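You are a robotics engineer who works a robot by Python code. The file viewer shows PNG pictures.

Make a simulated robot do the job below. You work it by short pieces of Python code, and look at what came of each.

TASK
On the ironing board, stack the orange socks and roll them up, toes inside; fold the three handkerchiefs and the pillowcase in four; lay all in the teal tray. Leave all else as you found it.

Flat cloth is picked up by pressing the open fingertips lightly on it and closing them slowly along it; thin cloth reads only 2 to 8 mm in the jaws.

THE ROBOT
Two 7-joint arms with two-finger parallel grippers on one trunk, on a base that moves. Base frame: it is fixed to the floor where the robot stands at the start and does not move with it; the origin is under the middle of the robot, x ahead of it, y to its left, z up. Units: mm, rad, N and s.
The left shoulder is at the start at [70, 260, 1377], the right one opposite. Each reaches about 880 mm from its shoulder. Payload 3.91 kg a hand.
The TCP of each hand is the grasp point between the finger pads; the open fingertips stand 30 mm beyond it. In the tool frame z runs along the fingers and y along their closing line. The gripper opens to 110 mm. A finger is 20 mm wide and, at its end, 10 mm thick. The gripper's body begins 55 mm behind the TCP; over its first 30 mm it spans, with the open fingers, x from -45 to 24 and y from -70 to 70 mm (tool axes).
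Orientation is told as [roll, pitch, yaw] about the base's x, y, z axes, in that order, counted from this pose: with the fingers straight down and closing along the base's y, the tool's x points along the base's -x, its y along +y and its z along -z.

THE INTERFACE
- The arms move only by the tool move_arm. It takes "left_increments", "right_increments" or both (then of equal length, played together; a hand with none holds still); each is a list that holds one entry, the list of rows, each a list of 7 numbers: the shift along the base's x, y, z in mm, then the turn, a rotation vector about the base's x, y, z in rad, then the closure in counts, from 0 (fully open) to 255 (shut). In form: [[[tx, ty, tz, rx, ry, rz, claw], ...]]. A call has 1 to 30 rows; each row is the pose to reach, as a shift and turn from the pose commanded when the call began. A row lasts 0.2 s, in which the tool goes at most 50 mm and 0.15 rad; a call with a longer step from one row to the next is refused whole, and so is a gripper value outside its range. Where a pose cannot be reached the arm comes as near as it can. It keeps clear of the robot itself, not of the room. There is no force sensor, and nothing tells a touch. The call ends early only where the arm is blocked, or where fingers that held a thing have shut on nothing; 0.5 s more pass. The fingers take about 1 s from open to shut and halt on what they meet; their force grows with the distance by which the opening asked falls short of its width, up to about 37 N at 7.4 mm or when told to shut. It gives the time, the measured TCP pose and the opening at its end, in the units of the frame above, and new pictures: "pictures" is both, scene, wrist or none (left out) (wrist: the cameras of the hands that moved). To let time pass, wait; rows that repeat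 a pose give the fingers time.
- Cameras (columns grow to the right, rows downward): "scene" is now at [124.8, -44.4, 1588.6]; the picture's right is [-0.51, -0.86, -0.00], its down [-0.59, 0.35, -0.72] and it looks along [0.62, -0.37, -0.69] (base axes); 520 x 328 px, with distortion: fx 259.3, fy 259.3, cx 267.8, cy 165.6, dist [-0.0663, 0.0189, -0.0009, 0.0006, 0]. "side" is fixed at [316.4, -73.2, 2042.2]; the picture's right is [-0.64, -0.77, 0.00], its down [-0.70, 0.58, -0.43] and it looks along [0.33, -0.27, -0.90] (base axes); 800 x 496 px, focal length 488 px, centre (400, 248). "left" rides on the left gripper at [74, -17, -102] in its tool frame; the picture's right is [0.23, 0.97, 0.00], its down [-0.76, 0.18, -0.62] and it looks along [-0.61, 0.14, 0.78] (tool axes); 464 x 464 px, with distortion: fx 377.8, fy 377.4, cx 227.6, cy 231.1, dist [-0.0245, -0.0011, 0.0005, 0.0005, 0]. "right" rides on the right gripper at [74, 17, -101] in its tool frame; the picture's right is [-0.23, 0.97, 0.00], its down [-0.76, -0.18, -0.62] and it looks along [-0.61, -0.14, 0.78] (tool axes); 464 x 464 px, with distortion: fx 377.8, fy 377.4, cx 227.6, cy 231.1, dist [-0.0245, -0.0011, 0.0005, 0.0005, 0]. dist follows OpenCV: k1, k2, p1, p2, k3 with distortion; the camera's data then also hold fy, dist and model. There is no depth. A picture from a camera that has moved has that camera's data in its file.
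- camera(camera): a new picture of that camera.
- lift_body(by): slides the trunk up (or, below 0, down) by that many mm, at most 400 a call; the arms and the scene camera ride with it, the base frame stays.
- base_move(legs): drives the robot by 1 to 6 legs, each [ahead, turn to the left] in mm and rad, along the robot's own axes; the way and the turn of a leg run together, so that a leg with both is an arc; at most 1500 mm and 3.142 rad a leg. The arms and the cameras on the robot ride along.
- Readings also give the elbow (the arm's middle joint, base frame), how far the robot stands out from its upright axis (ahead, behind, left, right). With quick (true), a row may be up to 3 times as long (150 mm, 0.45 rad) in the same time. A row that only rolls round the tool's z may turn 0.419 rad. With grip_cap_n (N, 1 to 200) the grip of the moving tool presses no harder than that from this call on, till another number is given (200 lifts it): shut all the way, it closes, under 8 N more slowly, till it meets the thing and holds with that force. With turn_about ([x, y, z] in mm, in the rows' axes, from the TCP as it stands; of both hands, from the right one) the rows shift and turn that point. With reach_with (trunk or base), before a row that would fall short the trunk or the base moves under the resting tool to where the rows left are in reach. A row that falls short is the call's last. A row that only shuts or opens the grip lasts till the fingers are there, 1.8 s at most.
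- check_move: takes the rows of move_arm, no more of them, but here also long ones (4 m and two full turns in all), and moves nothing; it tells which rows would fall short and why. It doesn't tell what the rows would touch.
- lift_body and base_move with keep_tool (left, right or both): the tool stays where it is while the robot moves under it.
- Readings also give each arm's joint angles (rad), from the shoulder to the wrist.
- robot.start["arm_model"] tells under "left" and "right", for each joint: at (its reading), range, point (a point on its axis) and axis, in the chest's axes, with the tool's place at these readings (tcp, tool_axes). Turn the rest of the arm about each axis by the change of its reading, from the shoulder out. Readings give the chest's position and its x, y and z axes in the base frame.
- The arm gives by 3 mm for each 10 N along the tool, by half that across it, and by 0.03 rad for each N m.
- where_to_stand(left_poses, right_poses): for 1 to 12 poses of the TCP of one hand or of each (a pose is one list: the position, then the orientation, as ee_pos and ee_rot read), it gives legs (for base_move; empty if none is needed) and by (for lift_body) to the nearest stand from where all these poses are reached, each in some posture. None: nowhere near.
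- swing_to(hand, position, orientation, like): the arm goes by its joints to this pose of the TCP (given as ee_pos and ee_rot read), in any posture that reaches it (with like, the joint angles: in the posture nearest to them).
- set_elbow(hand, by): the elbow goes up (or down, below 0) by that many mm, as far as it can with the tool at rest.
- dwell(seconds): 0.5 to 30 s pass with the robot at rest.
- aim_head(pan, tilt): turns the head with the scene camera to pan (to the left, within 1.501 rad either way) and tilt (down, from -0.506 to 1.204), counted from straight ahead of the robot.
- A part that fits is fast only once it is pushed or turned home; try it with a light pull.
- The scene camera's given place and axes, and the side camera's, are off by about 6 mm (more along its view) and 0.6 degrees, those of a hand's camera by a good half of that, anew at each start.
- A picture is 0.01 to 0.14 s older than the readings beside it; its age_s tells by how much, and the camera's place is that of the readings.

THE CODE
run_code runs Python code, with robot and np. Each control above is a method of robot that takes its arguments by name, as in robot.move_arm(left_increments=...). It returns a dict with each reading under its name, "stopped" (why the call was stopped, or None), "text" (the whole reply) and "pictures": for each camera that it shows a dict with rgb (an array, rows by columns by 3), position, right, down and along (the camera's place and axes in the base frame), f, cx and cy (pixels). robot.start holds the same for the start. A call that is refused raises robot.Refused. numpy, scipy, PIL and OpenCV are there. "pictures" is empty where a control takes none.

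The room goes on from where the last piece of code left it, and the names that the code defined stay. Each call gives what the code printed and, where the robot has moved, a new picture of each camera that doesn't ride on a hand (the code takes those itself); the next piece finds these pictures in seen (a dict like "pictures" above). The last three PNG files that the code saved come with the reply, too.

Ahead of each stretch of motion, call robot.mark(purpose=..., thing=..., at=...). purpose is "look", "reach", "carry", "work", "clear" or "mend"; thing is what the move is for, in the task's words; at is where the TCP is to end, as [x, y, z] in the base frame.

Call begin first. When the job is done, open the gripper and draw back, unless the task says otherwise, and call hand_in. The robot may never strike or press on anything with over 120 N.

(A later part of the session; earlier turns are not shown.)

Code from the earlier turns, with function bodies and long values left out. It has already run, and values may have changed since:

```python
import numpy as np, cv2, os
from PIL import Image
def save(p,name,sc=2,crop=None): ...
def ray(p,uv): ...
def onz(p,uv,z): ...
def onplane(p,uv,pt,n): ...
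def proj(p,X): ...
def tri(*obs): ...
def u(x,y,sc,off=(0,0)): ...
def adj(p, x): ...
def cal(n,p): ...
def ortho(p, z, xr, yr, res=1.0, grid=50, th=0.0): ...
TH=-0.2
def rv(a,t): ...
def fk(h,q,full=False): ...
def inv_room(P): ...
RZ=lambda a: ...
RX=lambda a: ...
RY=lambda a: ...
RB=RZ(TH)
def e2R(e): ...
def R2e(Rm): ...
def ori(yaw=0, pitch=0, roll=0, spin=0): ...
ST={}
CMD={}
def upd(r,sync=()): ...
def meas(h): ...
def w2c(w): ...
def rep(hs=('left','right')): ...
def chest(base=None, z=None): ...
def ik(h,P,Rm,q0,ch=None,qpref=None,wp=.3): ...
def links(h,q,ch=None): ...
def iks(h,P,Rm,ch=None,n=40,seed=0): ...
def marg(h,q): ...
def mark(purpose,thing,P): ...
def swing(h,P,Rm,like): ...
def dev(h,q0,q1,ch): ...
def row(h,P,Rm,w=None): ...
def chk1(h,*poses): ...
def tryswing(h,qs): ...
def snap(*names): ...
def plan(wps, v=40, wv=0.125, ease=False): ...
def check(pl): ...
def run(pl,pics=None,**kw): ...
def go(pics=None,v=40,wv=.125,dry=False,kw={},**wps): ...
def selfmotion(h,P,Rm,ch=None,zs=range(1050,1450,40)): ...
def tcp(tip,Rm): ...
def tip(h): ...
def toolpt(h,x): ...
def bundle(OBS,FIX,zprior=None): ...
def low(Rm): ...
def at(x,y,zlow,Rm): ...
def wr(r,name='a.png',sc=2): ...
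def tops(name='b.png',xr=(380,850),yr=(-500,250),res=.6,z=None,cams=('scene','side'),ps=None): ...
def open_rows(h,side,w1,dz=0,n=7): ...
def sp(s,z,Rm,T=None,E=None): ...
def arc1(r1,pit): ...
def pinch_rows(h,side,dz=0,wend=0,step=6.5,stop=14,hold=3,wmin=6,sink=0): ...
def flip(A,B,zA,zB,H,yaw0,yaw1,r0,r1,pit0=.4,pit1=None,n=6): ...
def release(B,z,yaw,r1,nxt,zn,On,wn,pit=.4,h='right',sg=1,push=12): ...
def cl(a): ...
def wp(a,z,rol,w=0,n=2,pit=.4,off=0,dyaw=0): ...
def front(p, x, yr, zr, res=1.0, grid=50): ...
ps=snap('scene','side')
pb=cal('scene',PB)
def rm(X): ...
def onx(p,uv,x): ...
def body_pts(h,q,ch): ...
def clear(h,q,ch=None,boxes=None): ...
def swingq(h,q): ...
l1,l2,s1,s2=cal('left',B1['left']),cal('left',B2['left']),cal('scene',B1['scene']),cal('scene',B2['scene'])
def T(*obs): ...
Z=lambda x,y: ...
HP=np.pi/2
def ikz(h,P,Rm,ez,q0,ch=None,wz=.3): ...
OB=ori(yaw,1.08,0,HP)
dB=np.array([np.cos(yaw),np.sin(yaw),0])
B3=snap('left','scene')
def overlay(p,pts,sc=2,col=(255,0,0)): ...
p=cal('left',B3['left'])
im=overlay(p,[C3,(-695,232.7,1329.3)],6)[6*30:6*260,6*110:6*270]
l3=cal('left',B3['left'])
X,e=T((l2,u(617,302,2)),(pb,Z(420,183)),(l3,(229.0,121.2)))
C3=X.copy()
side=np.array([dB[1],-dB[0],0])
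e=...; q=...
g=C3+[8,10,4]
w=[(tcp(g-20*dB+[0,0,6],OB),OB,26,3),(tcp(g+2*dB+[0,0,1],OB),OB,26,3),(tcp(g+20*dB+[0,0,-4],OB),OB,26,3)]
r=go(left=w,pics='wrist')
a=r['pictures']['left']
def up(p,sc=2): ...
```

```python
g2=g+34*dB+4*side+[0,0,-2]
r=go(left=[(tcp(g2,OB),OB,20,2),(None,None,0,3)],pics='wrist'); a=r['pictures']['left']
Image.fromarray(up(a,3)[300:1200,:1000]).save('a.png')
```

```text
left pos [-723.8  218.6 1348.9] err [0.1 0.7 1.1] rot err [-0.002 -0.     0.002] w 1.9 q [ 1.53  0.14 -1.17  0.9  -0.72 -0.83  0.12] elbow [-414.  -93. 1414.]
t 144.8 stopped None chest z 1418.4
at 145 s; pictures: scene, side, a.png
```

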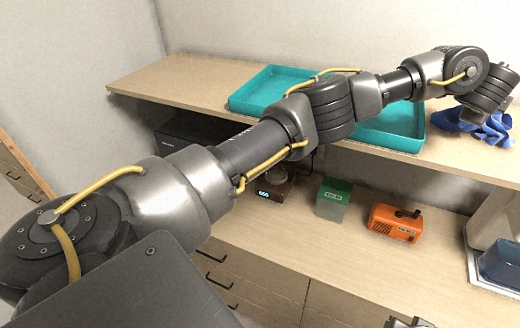

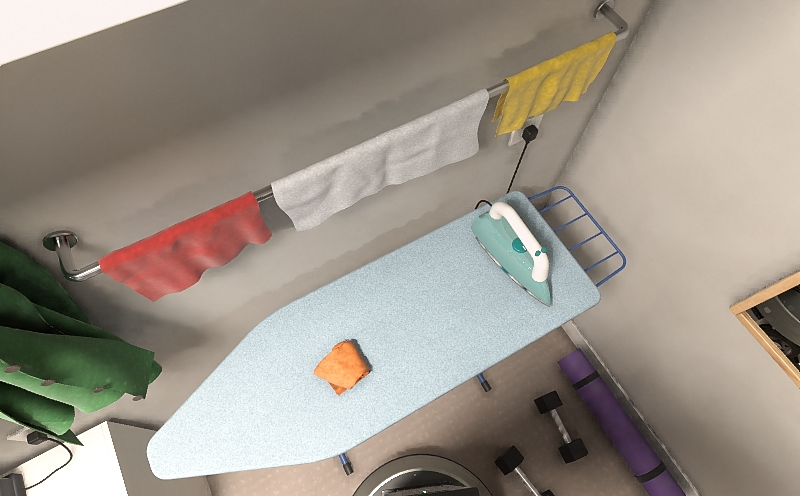

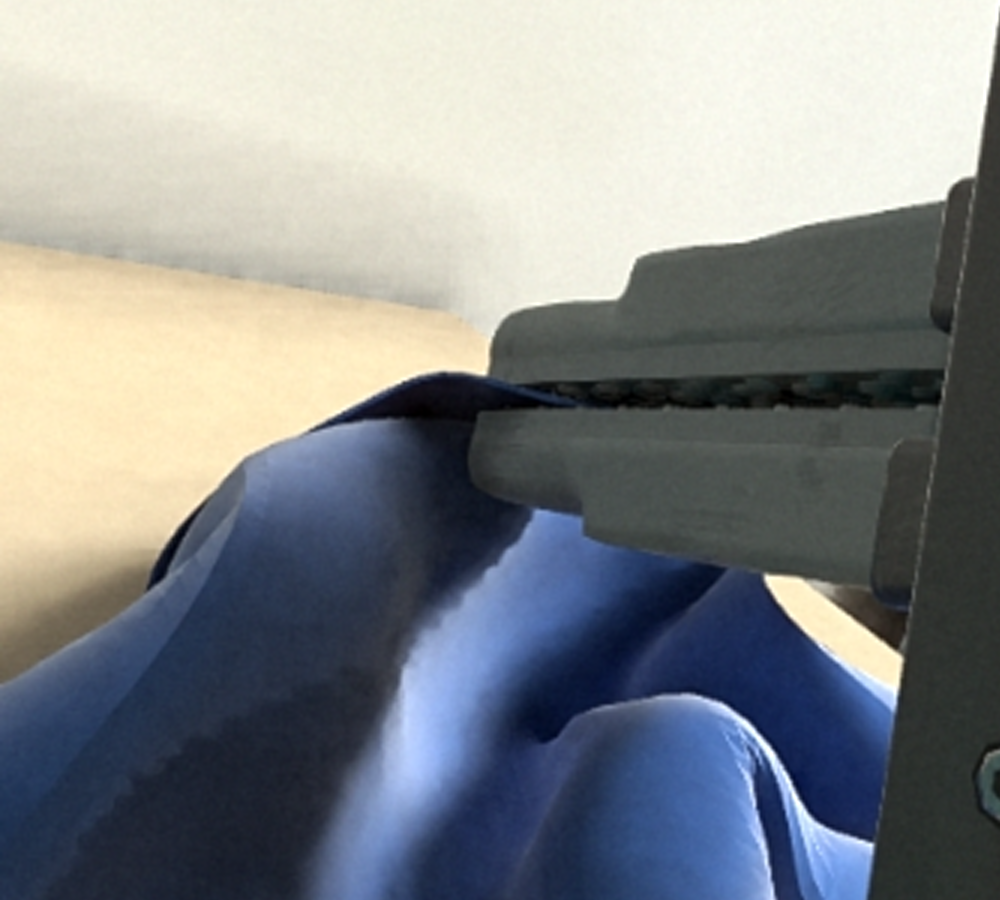

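```python
def robo(a,l,z):
    c,A=chest(); p=c+A@[a,l,0]; p[2]=z; return p
def hdg(): return ST['robot x, y, heading'][2]-TH
def sim(h,pl,wp=1.0,boxes=None):
    q=np.array(ST[h+'_joint angles']); mn={}; qs=[]
    for P,o,_ in pl[h]:
        q,e=ik(h,P,o,q,wp=wp); qs.append(q)
        for k,v in clear(h,q,None,boxes).items(): mn[k]=min(mn.get(k,999),v)
    print(h,'model end q',q.round(2),'err',round(e,1),'clear',mn,'elbow',links(h,q)[1].round(0)); return qs
w=[((-715,216,1440),OB,0),((-620,208,1510),ori(2.65,1.15,0,HP),0),(robo(590,50,1490),ori(hdg()-.4,1.3,0,HP),0),(robo(540,50,1330),ori(hdg()-.55,1.35,0,HP),0)]
pl=go(left=w,dry=True); _=sim('left',pl)
```

```text
16 rows: every row is in reach
left model end q [ 1.52  0.6  -1.55  2.33 -0.48 -1.14  0.4 ] err 0.0 clear {'shelf': 48, 'tray': 68, 'dehum': 240} elbow [-427. -263. 1401.]
at 145 s; pictures: scene, side
```

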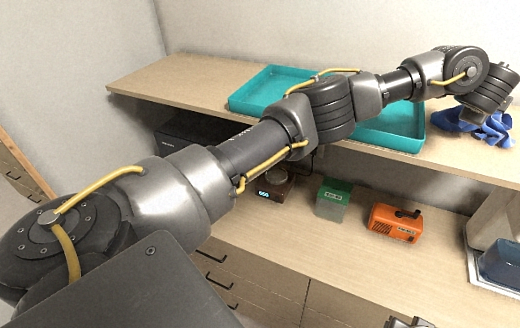

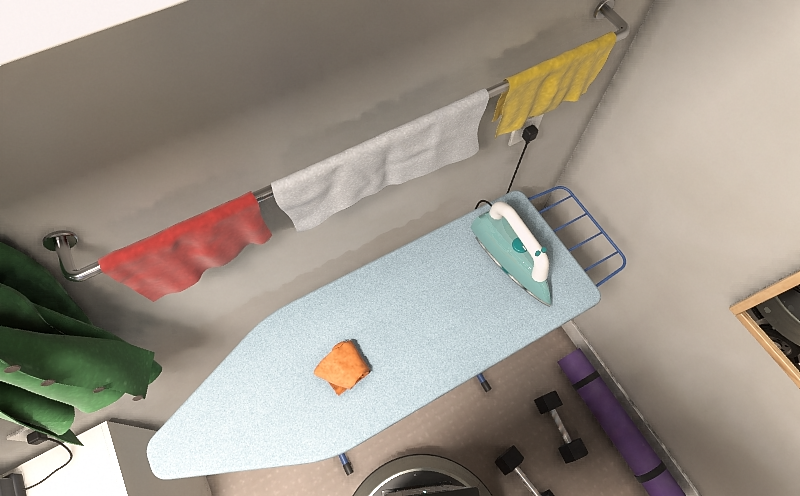

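```python
mark('carry','blue handkerchief',(640,60,1300))
r=run(pl,'wrist'); rep(('left',)); print(ST['stands out'])
q=np.array(ST['left_joint angles']); c0=chest()[0]
print([min(clear('left',q,chest((c0[0],c0[1],a))).values()) for a in np.arange(2.77,1.8,-.15)])
```

```text
left pos [-415.5  161.  1331.3] err [-0.3  0.2  1.3] rot err [-0.005 -0.004  0.006] w 1.9 q [ 1.4   0.58 -1.35  2.32 -0.7  -1.14  0.45] elbow [-423. -257. 1368.]
t 149.4 stopped None chest z 1419.7
[570.0, 280.0, 510.0, 370.0]
[64, 33, 15, 8, 12, 45, 65]
at 150 s; pictures: scene, side
```

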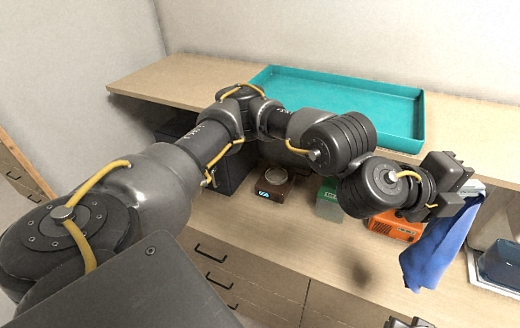

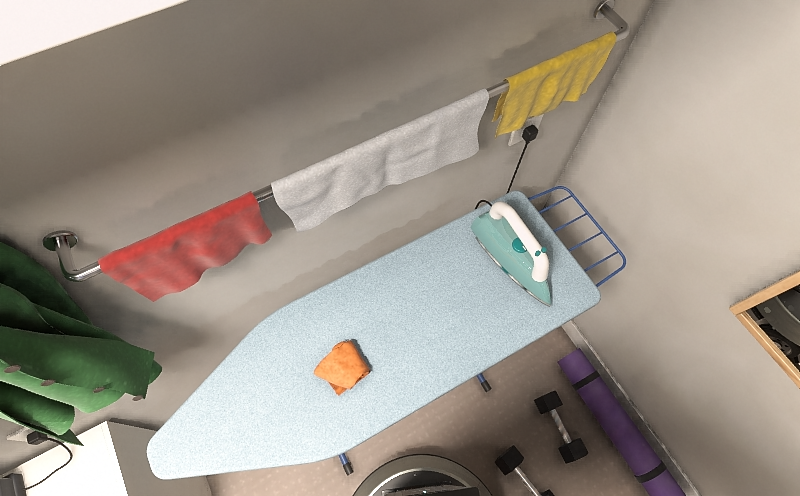

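```python
qq=q.copy()
for ez in (1330,1280,1230,1180,1150):
    qq,e=ikz('left',*CMD['left'],ez,qq); print(ez,qq.round(2),round(e,1),clear('left',qq),links('left',qq)[1].round(0),min(min(clear('left',qq,chest((c0[0],c0[1],a))).values()) for a in np.arange(2.77,1.8,-.1)))
```

```text
1330 [ 1.27  0.56 -1.18  2.33 -0.8  -1.14  0.41] 0.0 {'shelf': 58, 'tray': 64, 'dehum': 307} [-418. -253. 1330.] 1
1280 [ 1.1   0.48 -0.92  2.33 -1.05 -1.13  0.42] 0.0 {'shelf': 62, 'tray': 78, 'dehum': 307} [-404. -231. 1280.] 7
1230 [ 0.95  0.33 -0.64  2.33 -1.36 -1.13  0.44] 0.0 {'shelf': 89, 'tray': 106, 'dehum': 307} [-381. -192. 1230.] 49
1180 [ 0.83  0.21 -0.44  2.32 -1.47 -1.13  0.29] 5.1 {'shelf': 87, 'tray': 103, 'dehum': 304} [-350. -161. 1188.] 88
1150 [ 0.76  0.15 -0.34  2.32 -1.47 -1.13  0.17] 9.7 {'shelf': 86, 'tray': 102, 'dehum': 302} [-330. -146. 1168.] 87
at 150 s; pictures: none, as the robot has not moved
```

```python
qt,e=ik('left',robo(530,90,1300),ori(hdg()-.35,1.4,0,HP),np.array([.55,0,-.4,2.3,-.3,-1.3,-1.]),wp=.8)
print(qt.round(2),e,links('left',qt)[1].round(0),[min(clear('left',q+(qt-q)*t).values()) for t in np.linspace(0,1,7)],min(min(clear('left',qt,chest((c0[0],c0[1],a))).values()) for a in np.arange(2.77,1.8,-.1)))
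swingq('left',qt); rep(('left',)); print(ST['stands out'])
q=np.array(ST['left_joint angles']); mc=min(min(clear('left',q,chest((c0[0],c0[1],a))).values()) for a in np.arange(2.77,1.8,-.1)); print(mc)
assert mc>35
r=upd(robot.base_move(legs=[[0,-hdg()]]),('left','right')); print(r['stopped'],chest()[0],hdg())
r=upd(robot.aim_head(pan=0.0,tilt=0.85)); rep()
ps=snap('scene','side','left','right'); save(ps['scene'],'a.png',3); save(ps['side'],'b.png',3,(150,150,550,496)); save(np.hstack([ps['left']['rgb'],ps['right']['rgb']]),'c.png',1.5)
```

```text
[ 0.26 -0.19 -0.19  2.39 -0.32 -1.29 -1.41] 0.0716640342942887 [-141.  -87. 1070.] [65, 55, 81, 140, 154, 114, 77] 77
left pos [-420.7  119.2 1299.9] err [0. 0. 0.] rot err [0. 0. 0.] w 1.9 q [ 1.43  0.56 -1.51  2.4  -0.94 -1.46  0.85] elbow [-426. -246. 1375.]
t 155.2 stopped None chest z 1419.8
[560.0, 280.0, 500.0, 370.0]
16
Traceback (most recent call last):
  File "code77", line 6, in <module>
    assert mc>35
           ^^^^^
AssertionError
at 156 s; pictures: scene, side
```

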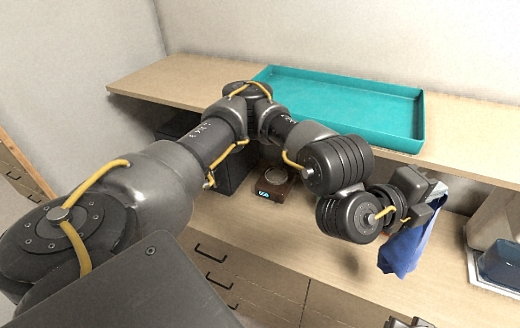

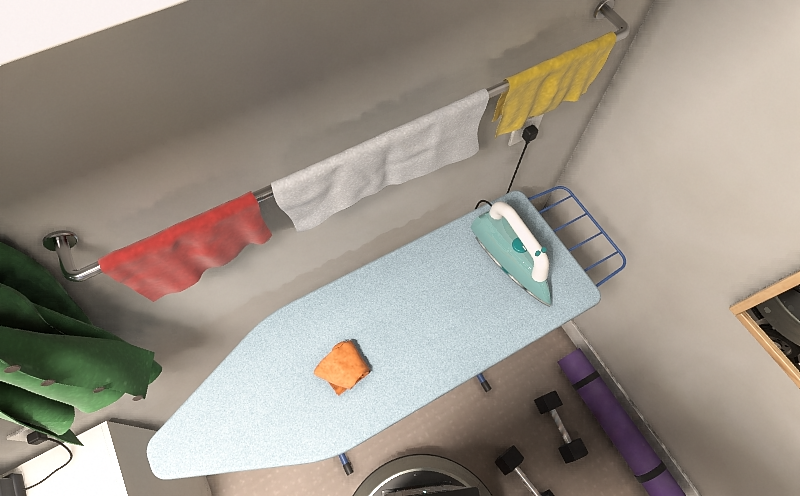

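```python
mark('carry','blue handkerchief',(590,100,1300))
r=upd(robot.base_move(legs=[[-35,0],[0,-hdg()],[-80,0]]),('left','right')); print(r['stopped'],chest()[0],hdg())
r=upd(robot.aim_head(pan=0.0,tilt=0.85)); rep()
ps=snap('scene','side','left','right'); save(ps['scene'],'a.png',3); save(ps['side'],'b.png',3,(100,150,500,496)); save(np.hstack([ps['left']['rgb'],ps['right']['rgb']]),'c.png',1.5)
```

```text
None [  58.5418   -0.377  1419.7   ] -0.00799999999999998
left pos [ 593.2   87.6 1300.7] err [-2.7 -0.   1.4] rot err [-0.001 -0.004 -0.002] w 1.9 q [ 1.43  0.56 -1.5   2.4  -0.92 -1.46  0.83] elbow [ 467.  431. 1374.]
right pos [499.8 -24.6 995.8] err [-2.2  0.2  1.1] rot err [ 0.    -0.002  0.   ] w 70.3 q [ 0.34  0.16 -1.05  1.94  0.4  -1.68  0.44] elbow [ 271. -293. 1069.]
t 166.9 stopped None chest z 1419.8
at 169 s; pictures: scene, side, a.png, b.png, c.png
```

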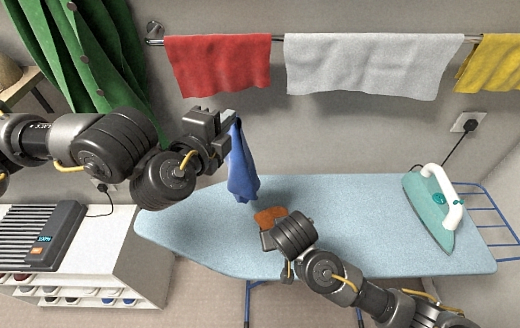

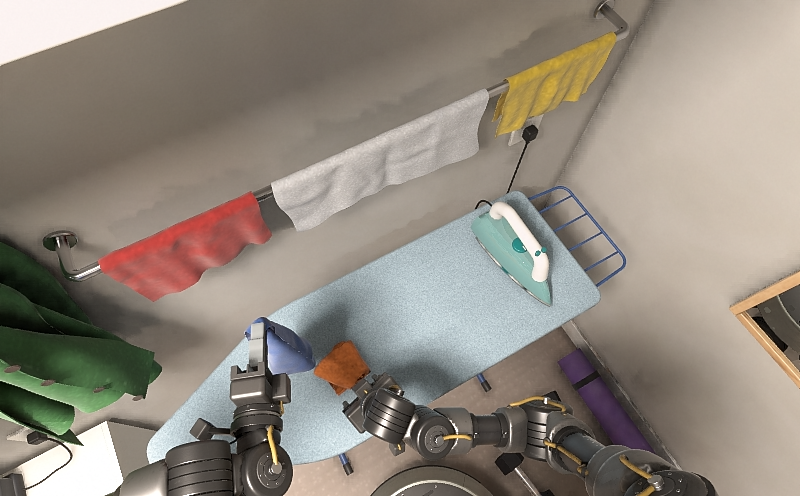

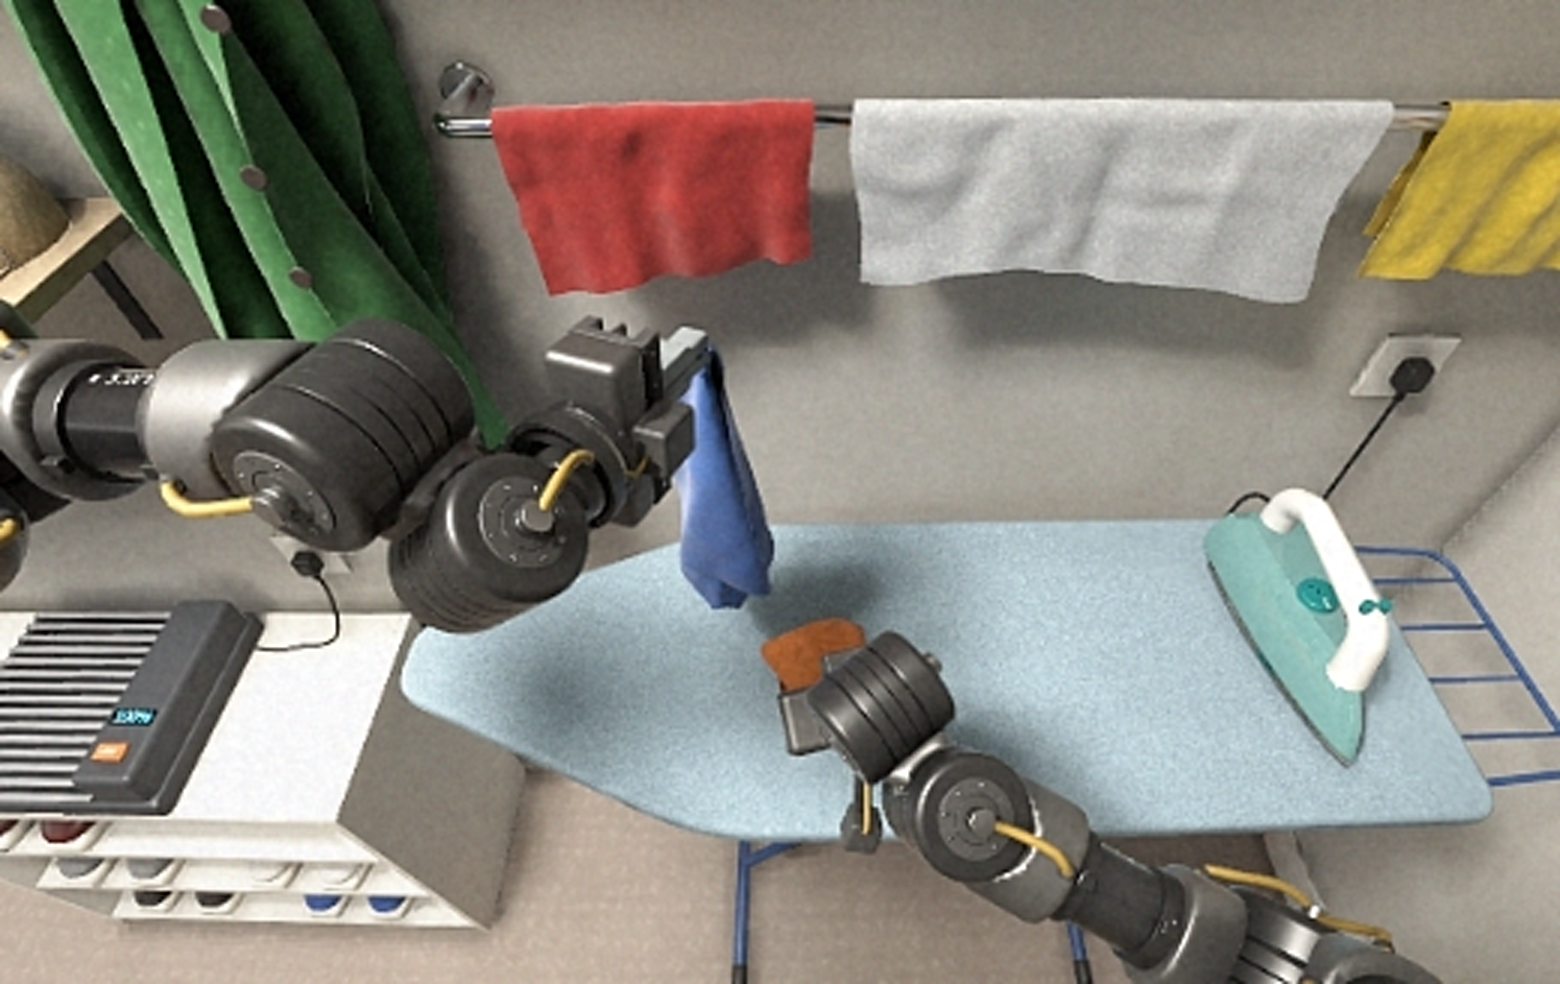

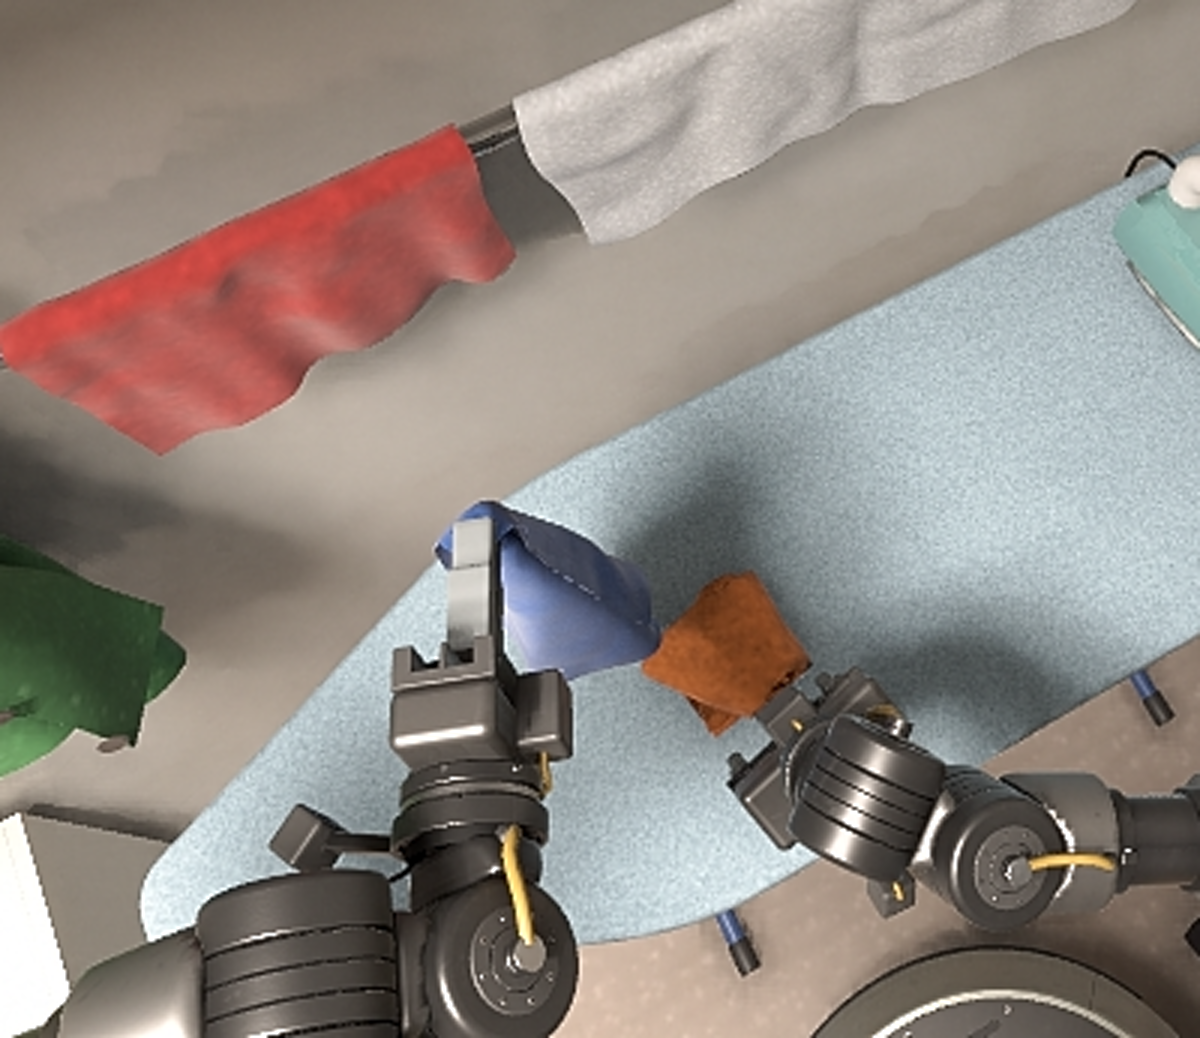

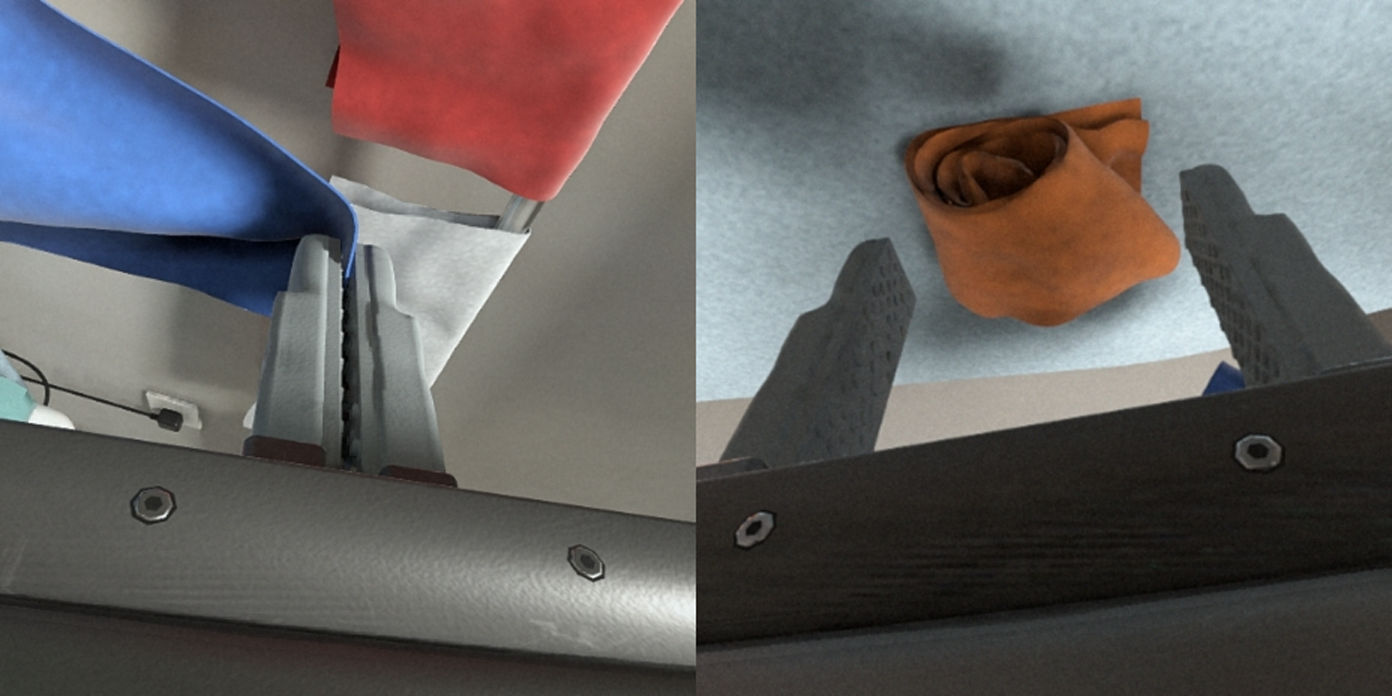

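```python
CMD['left']=meas('left'); CMD['right']=meas('right')
Y3=.33;E3=np.array([-np.sin(Y3),np.cos(Y3)]);T3=np.array([596,-7.]);o=ori(Y3,.45,.03)
mark('reach','orange socks',sp(0,887,o,T3,E3))
r=go(right=[(sp(0,935,o,T3,E3),o,106,2),(sp(0,887,o,T3,E3),o,106,4)],pics='wrist'); a=r['pictures']['right']
r=go(right=[(sp(13,887,o,T3,E3),o,36,6),(None,None,36,1)],pics='wrist')
save(np.hstack([a['rgb'],r['pictures']['right']['rgb']]),'a.png',2)
```

```text
right pos [584.6 -12.3 918.5] err [ 0.6 -0.2  0.1] rot err [ 0.003 -0.001 -0.005] w 106.6 q [ 0.23 -0.12 -0.57  1.5   0.23 -1.31  0.01] elbow [ 240. -198. 1062.]
t 172.1 stopped None chest z 1419.8
right pos [579.8  -0.1 918.6] err [ 0.  -0.3  0.2] rot err [-0.001 -0.002 -0.002] w 35.1 q [ 0.24 -0.12 -0.62  1.49  0.26 -1.31  0.03] elbow [ 243. -197. 1063.]
t 174.8 stopped None chest z 1419.8
at 175 s; pictures: scene, side, a.png
```

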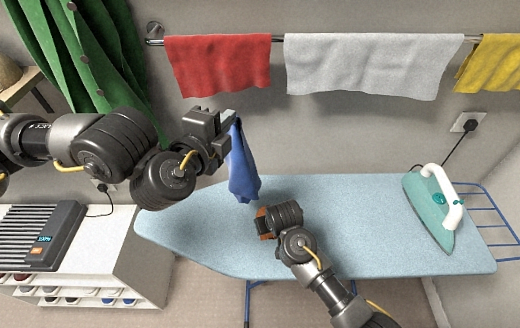

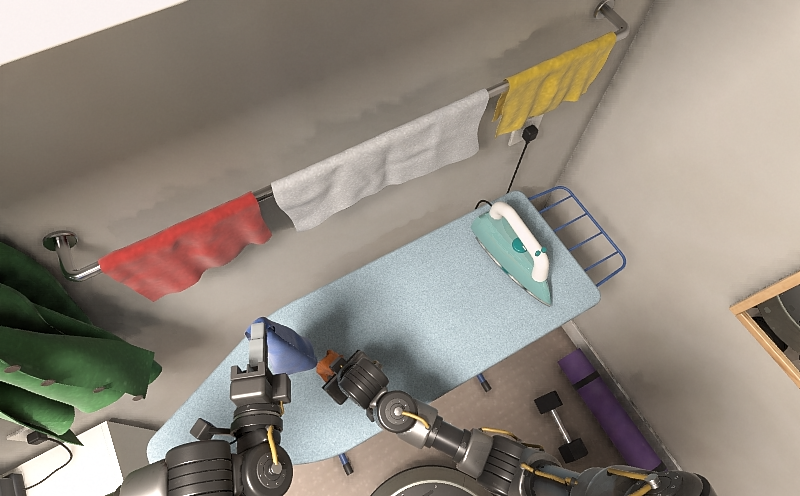

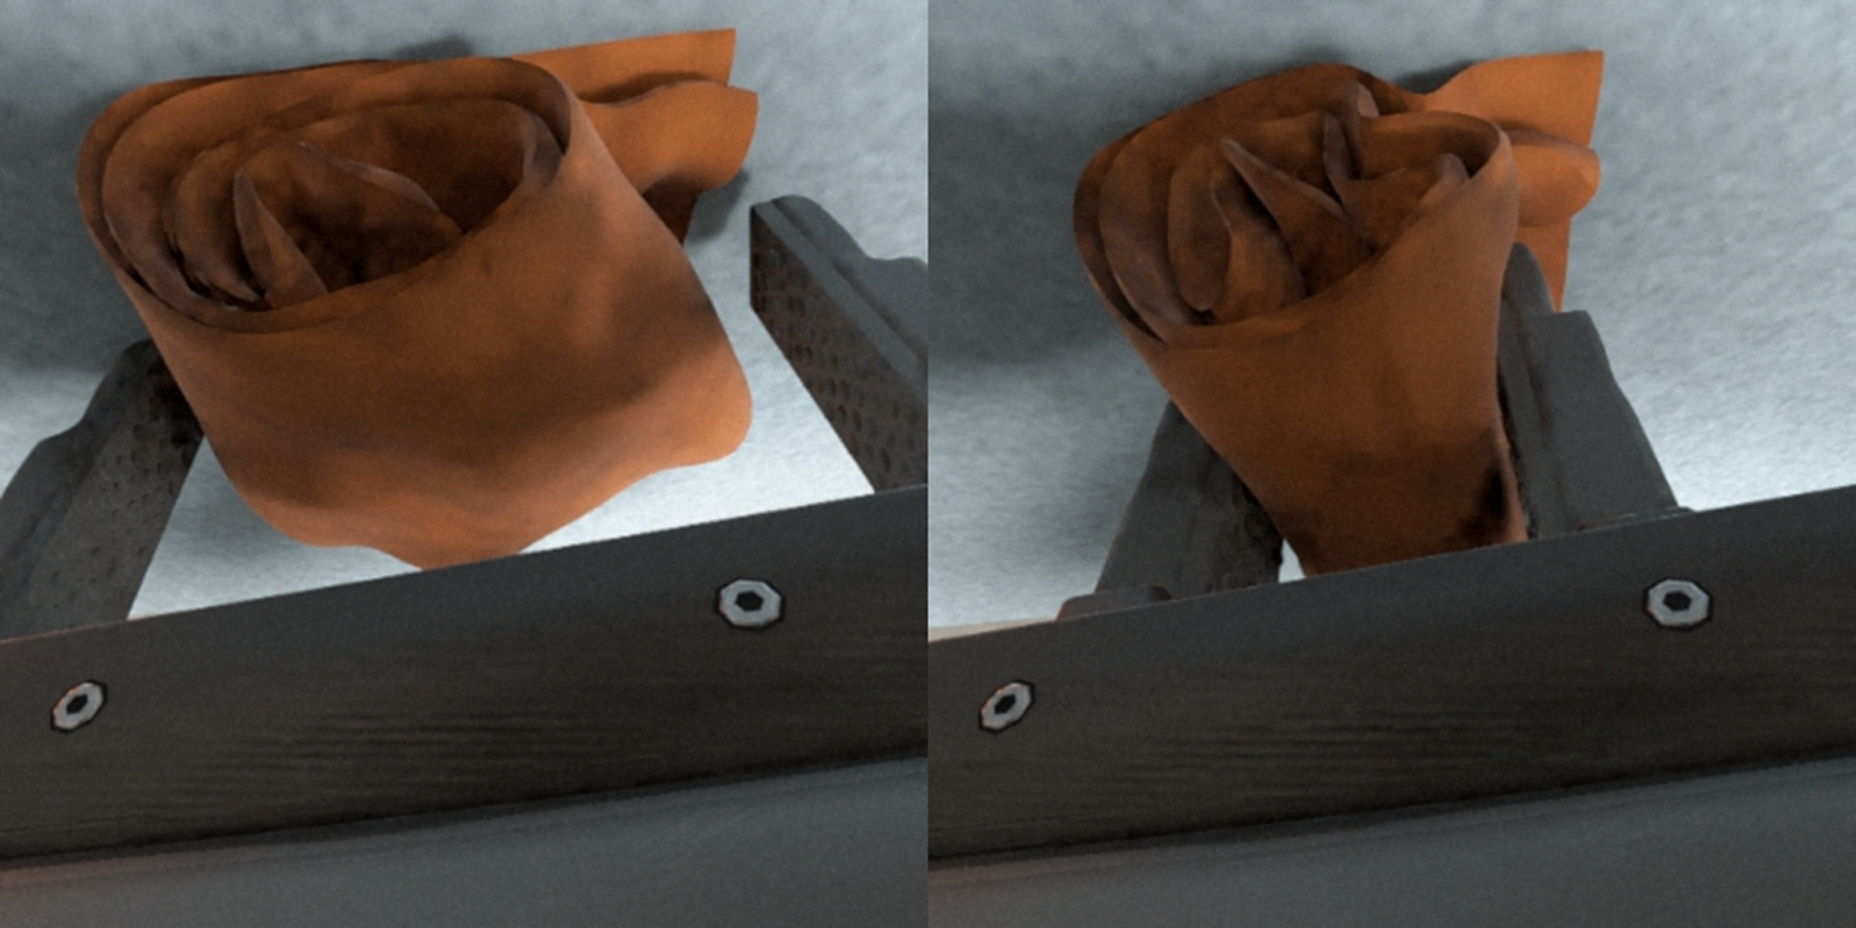

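```python
o1=ori(.1,.5,0);o2=ori(-.15,.55,-.15)
mark('carry','orange socks',at(712,-352,888,o2))
w=[(sp(11,900,o,T3,E3),o,27,2),(at(640,-110,912,o1),o1,27),(at(705,-310,908,o2),o2,27),(at(712,-352,888,o2),o2,27,3)]
r=go(right=w,pics='wrist',v=35); a=r['pictures']['right']
mark('clear','orange socks',(600,-250,1020))
o3=ori(.15,.9,0)
r=go(right=[(at(714,-338,888,o2),o2,84,5),(at(705,-335,950,o2),o2,84,3)],pics='wrist')
save(np.hstack([a['rgb'],r['pictures']['right']['rgb']]),'a.png',2)
ps=snap('scene','side'); save(ps['scene'],'b.png',8,(205,100,285,215))
```

```text
right pos [ 697.2 -344.6  920.1] err [-0.2  0.7  1.6] rot err [-0.    -0.003  0.006] w 26.3 q [ 0.37  0.15 -0.16  1.3   0.24 -1.15  0.08] elbow [ 295. -313. 1081.]
t 178.9 stopped None chest z 1419.8
right pos [ 690.1 -328.4  981.2] err [-0.2 -0.2  0.7] rot err [ 0.002  0.002 -0.003] w 84.4 q [ 0.39  0.19 -0.26  1.5   0.35 -1.37  0.08] elbow [ 298. -326. 1086.]
t 181.7 stopped None chest z 1419.8
at 183 s; pictures: scene, side, a.png, b.png
```

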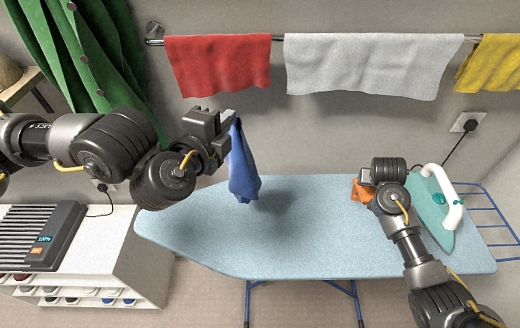

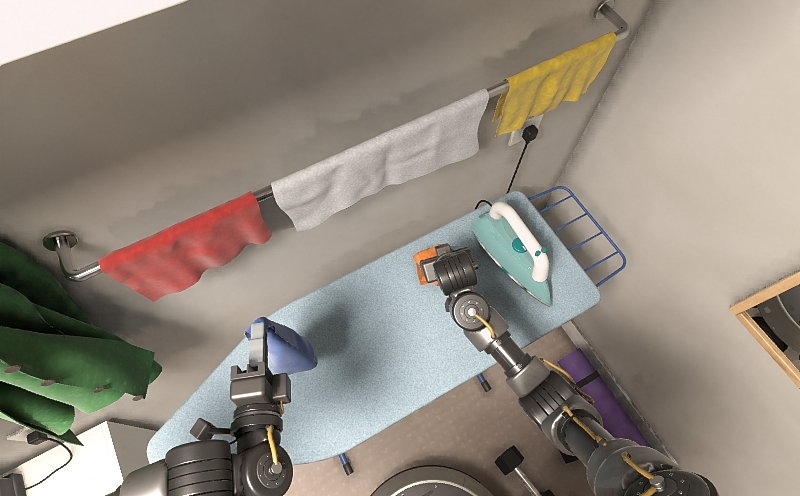

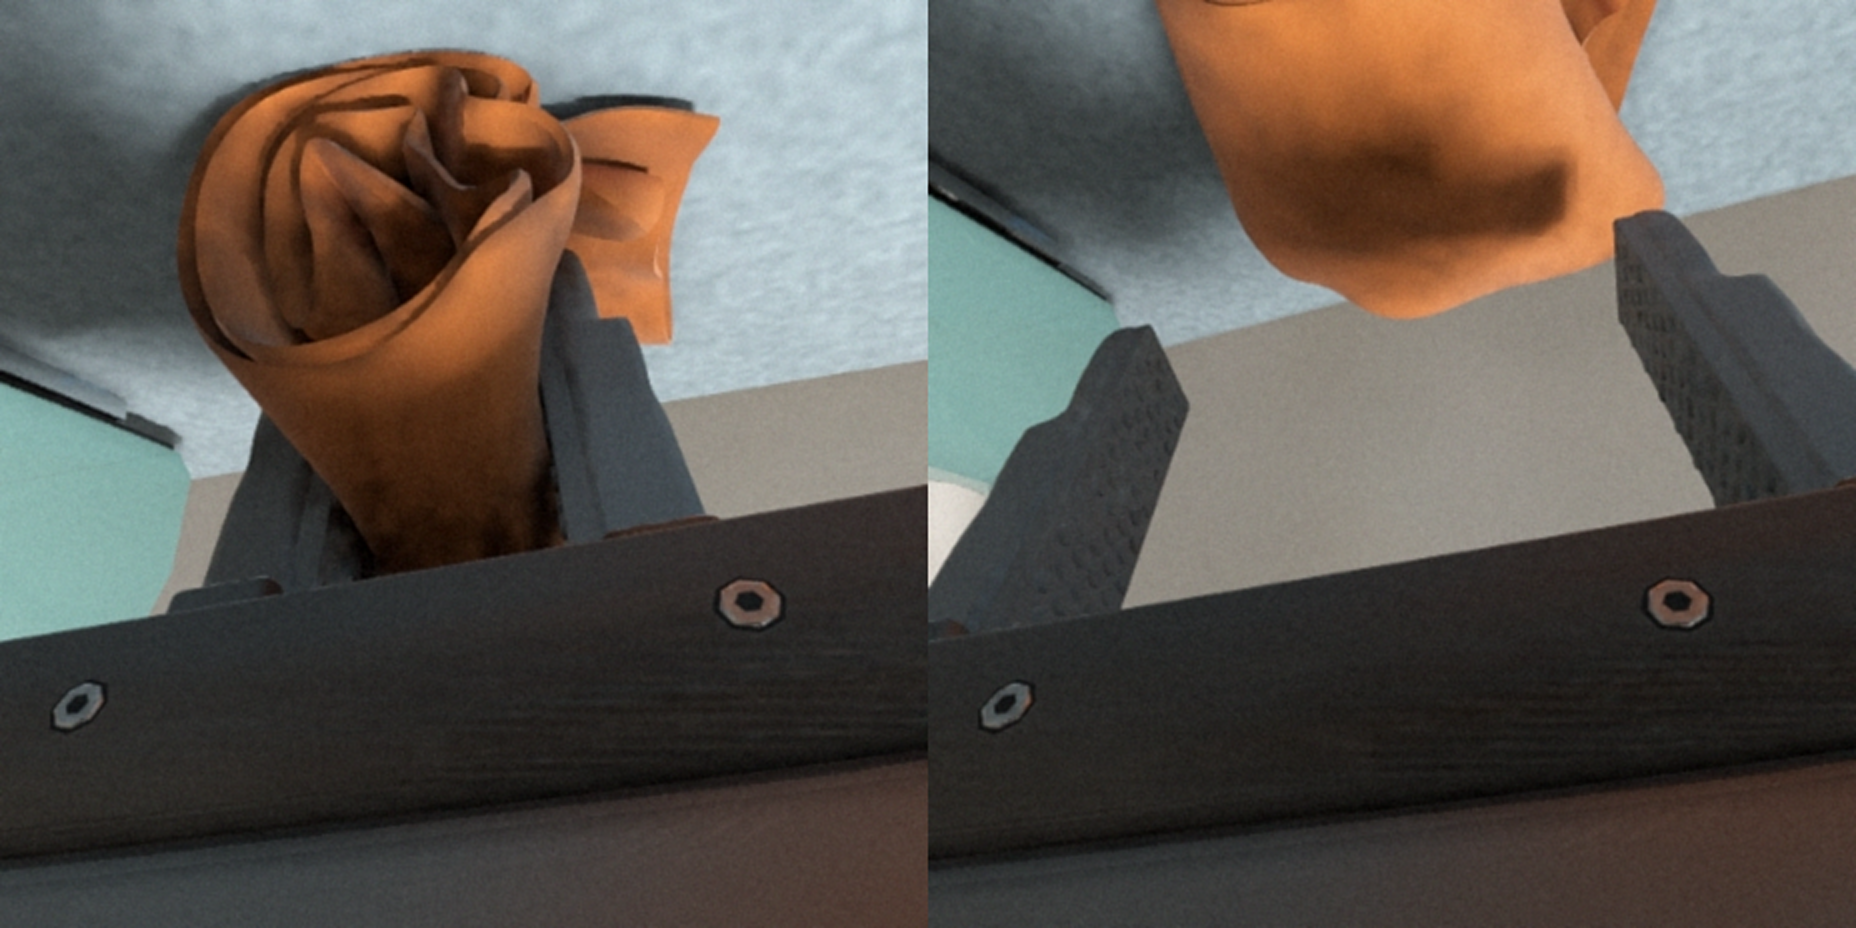

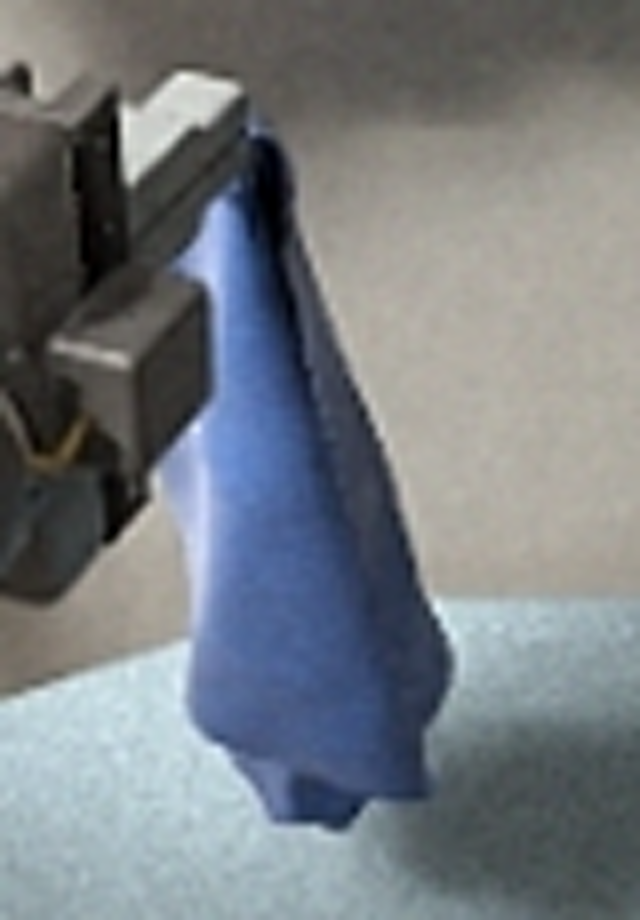

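```python
o=ori(.8,1.4,0)
mark('reach','blue handkerchief',(600,45,1040))
w=[((600,-270,1030),ori(.25,1.0),60),((500,-85,1045),o,50)]
pl=go(right=w,dry=True); _=sim('right',pl)
r=run(pl,'wrist'); rep(('right',))
K1=snap('scene','side','left'); K1['right']=r['pictures']['right']
save(K1['right']['rgb'][::-1,::-1],'a.png',2); save(K1['side'],'b.png',8,(225,300,335,400))
```

```text
12 rows: every row is in reach
right model end q [-0.18  0.17 -0.15  2.01 -0.67 -0.27  0.26] err 0.0 clear {'shelf': 575, 'tray': 593, 'dehum': 934} elbow [  91. -321. 1047.]
right pos [ 500.2  -84.7 1044.9] err [ 0.2  0.3 -0.1] rot err [ 0.004  0.002 -0.   ] w 49.6 q [-0.17 -0.17  0.27  1.98 -1.14 -0.36  0.14] elbow [  96. -207. 1046.]
t 186.4 stopped None chest z 1420.1
at 187 s; pictures: scene, side, a.png, b.png
```

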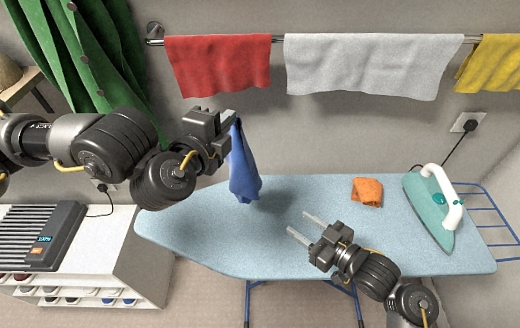

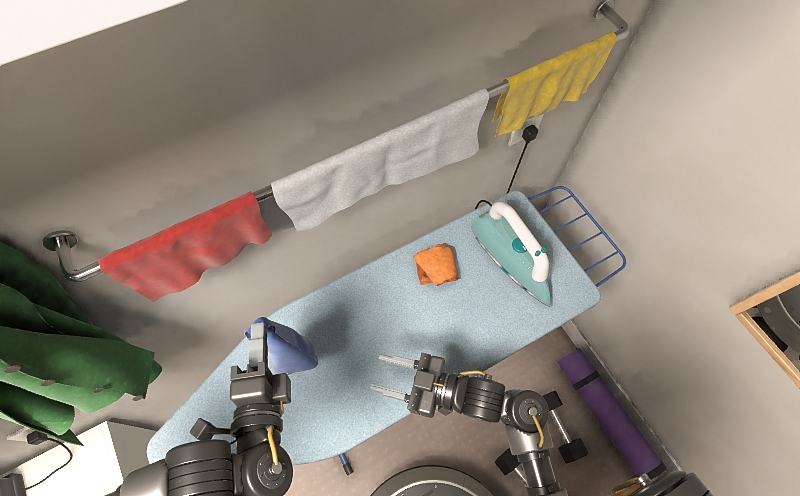

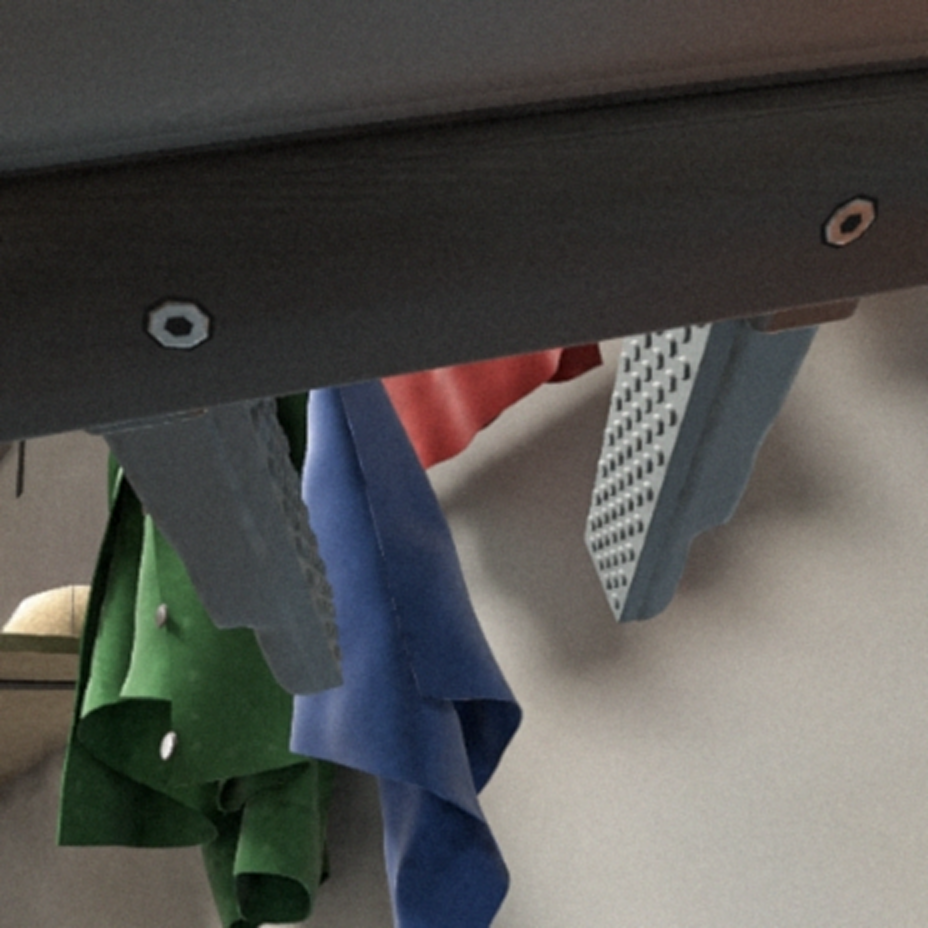

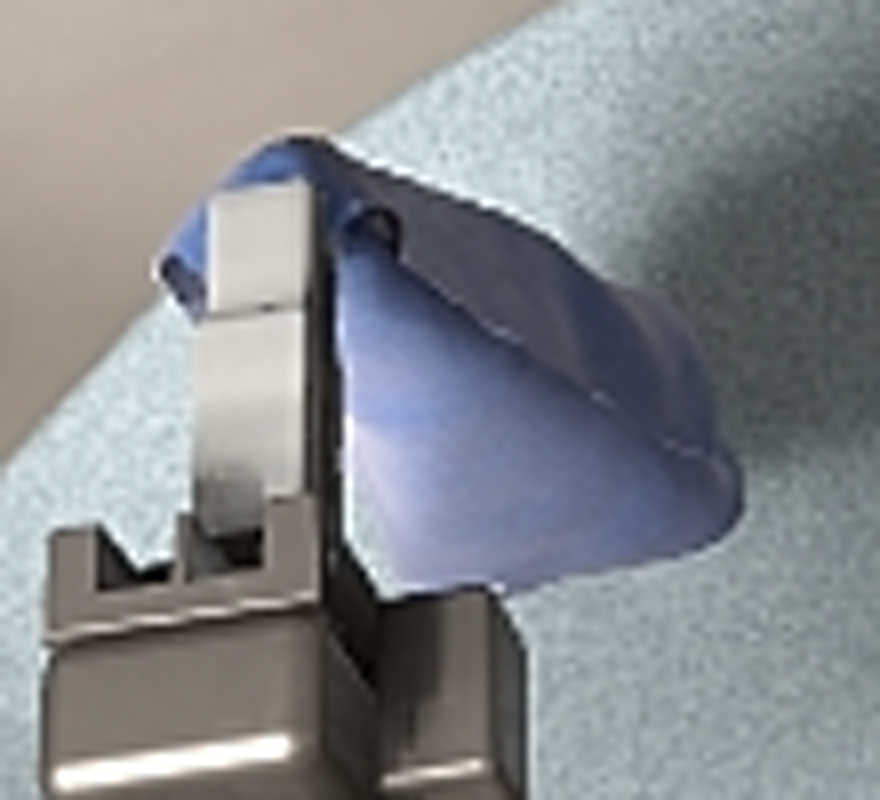

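```python
kr,ks,kd,kl=[cal(n,K1[n]) for n in ('right','scene','side','left')]
def uf(x,y,sc=2): return (463-u(x,y,sc)[0],463-u(x,y,sc)[1])   # pixel of a picture shown turned by 180 degrees
tl=tip('left'); print('left tip',tl)
def along(p,uv,ds):
    o,v=ray(p,uv); return [RB.T@(o+v*d) for d in ds]
for n,uv in (('a',uf(292,750)),('b',uf(420,697)),('right bulge',uf(522,715)),('bottom',uf(450,925))):
    print(n,[x.round(0).tolist() for x in along(kr,uv,(270,300,330,360))])
pts=along(kr,uf(292,750),(270,300,330,360))+along(kr,uf(420,697),(270,300,330,360))+along(kr,uf(450,925),(300,330))
Image.fromarray(np.hstack([overlay(ks,pts,8)[8*105:8*215,8*205:8*285],overlay(kd,pts,8)[8*295:8*405,8*230:8*335]])).save('a.png')
```

```text
left tip [ 621.148   77.184 1295.601]
a [[570.0, 67.0, 1045.0], [587.0, 91.0, 1051.0], [604.0, 115.0, 1056.0], [621.0, 139.0, 1061.0]]
b [[603.0, 37.0, 1053.0], [624.0, 57.0, 1059.0], [644.0, 78.0, 1066.0], [665.0, 99.0, 1072.0]]
right bulge [[626.0, 14.0, 1040.0], [649.0, 32.0, 1044.0], [673.0, 51.0, 1049.0], [696.0, 69.0, 1054.0]]
bottom [[603.0, 44.0, 985.0], [624.0, 66.0, 983.0], [645.0, 87.0, 982.0], [666.0, 109.0, 980.0]]
at 187 s; pictures: a.png
```

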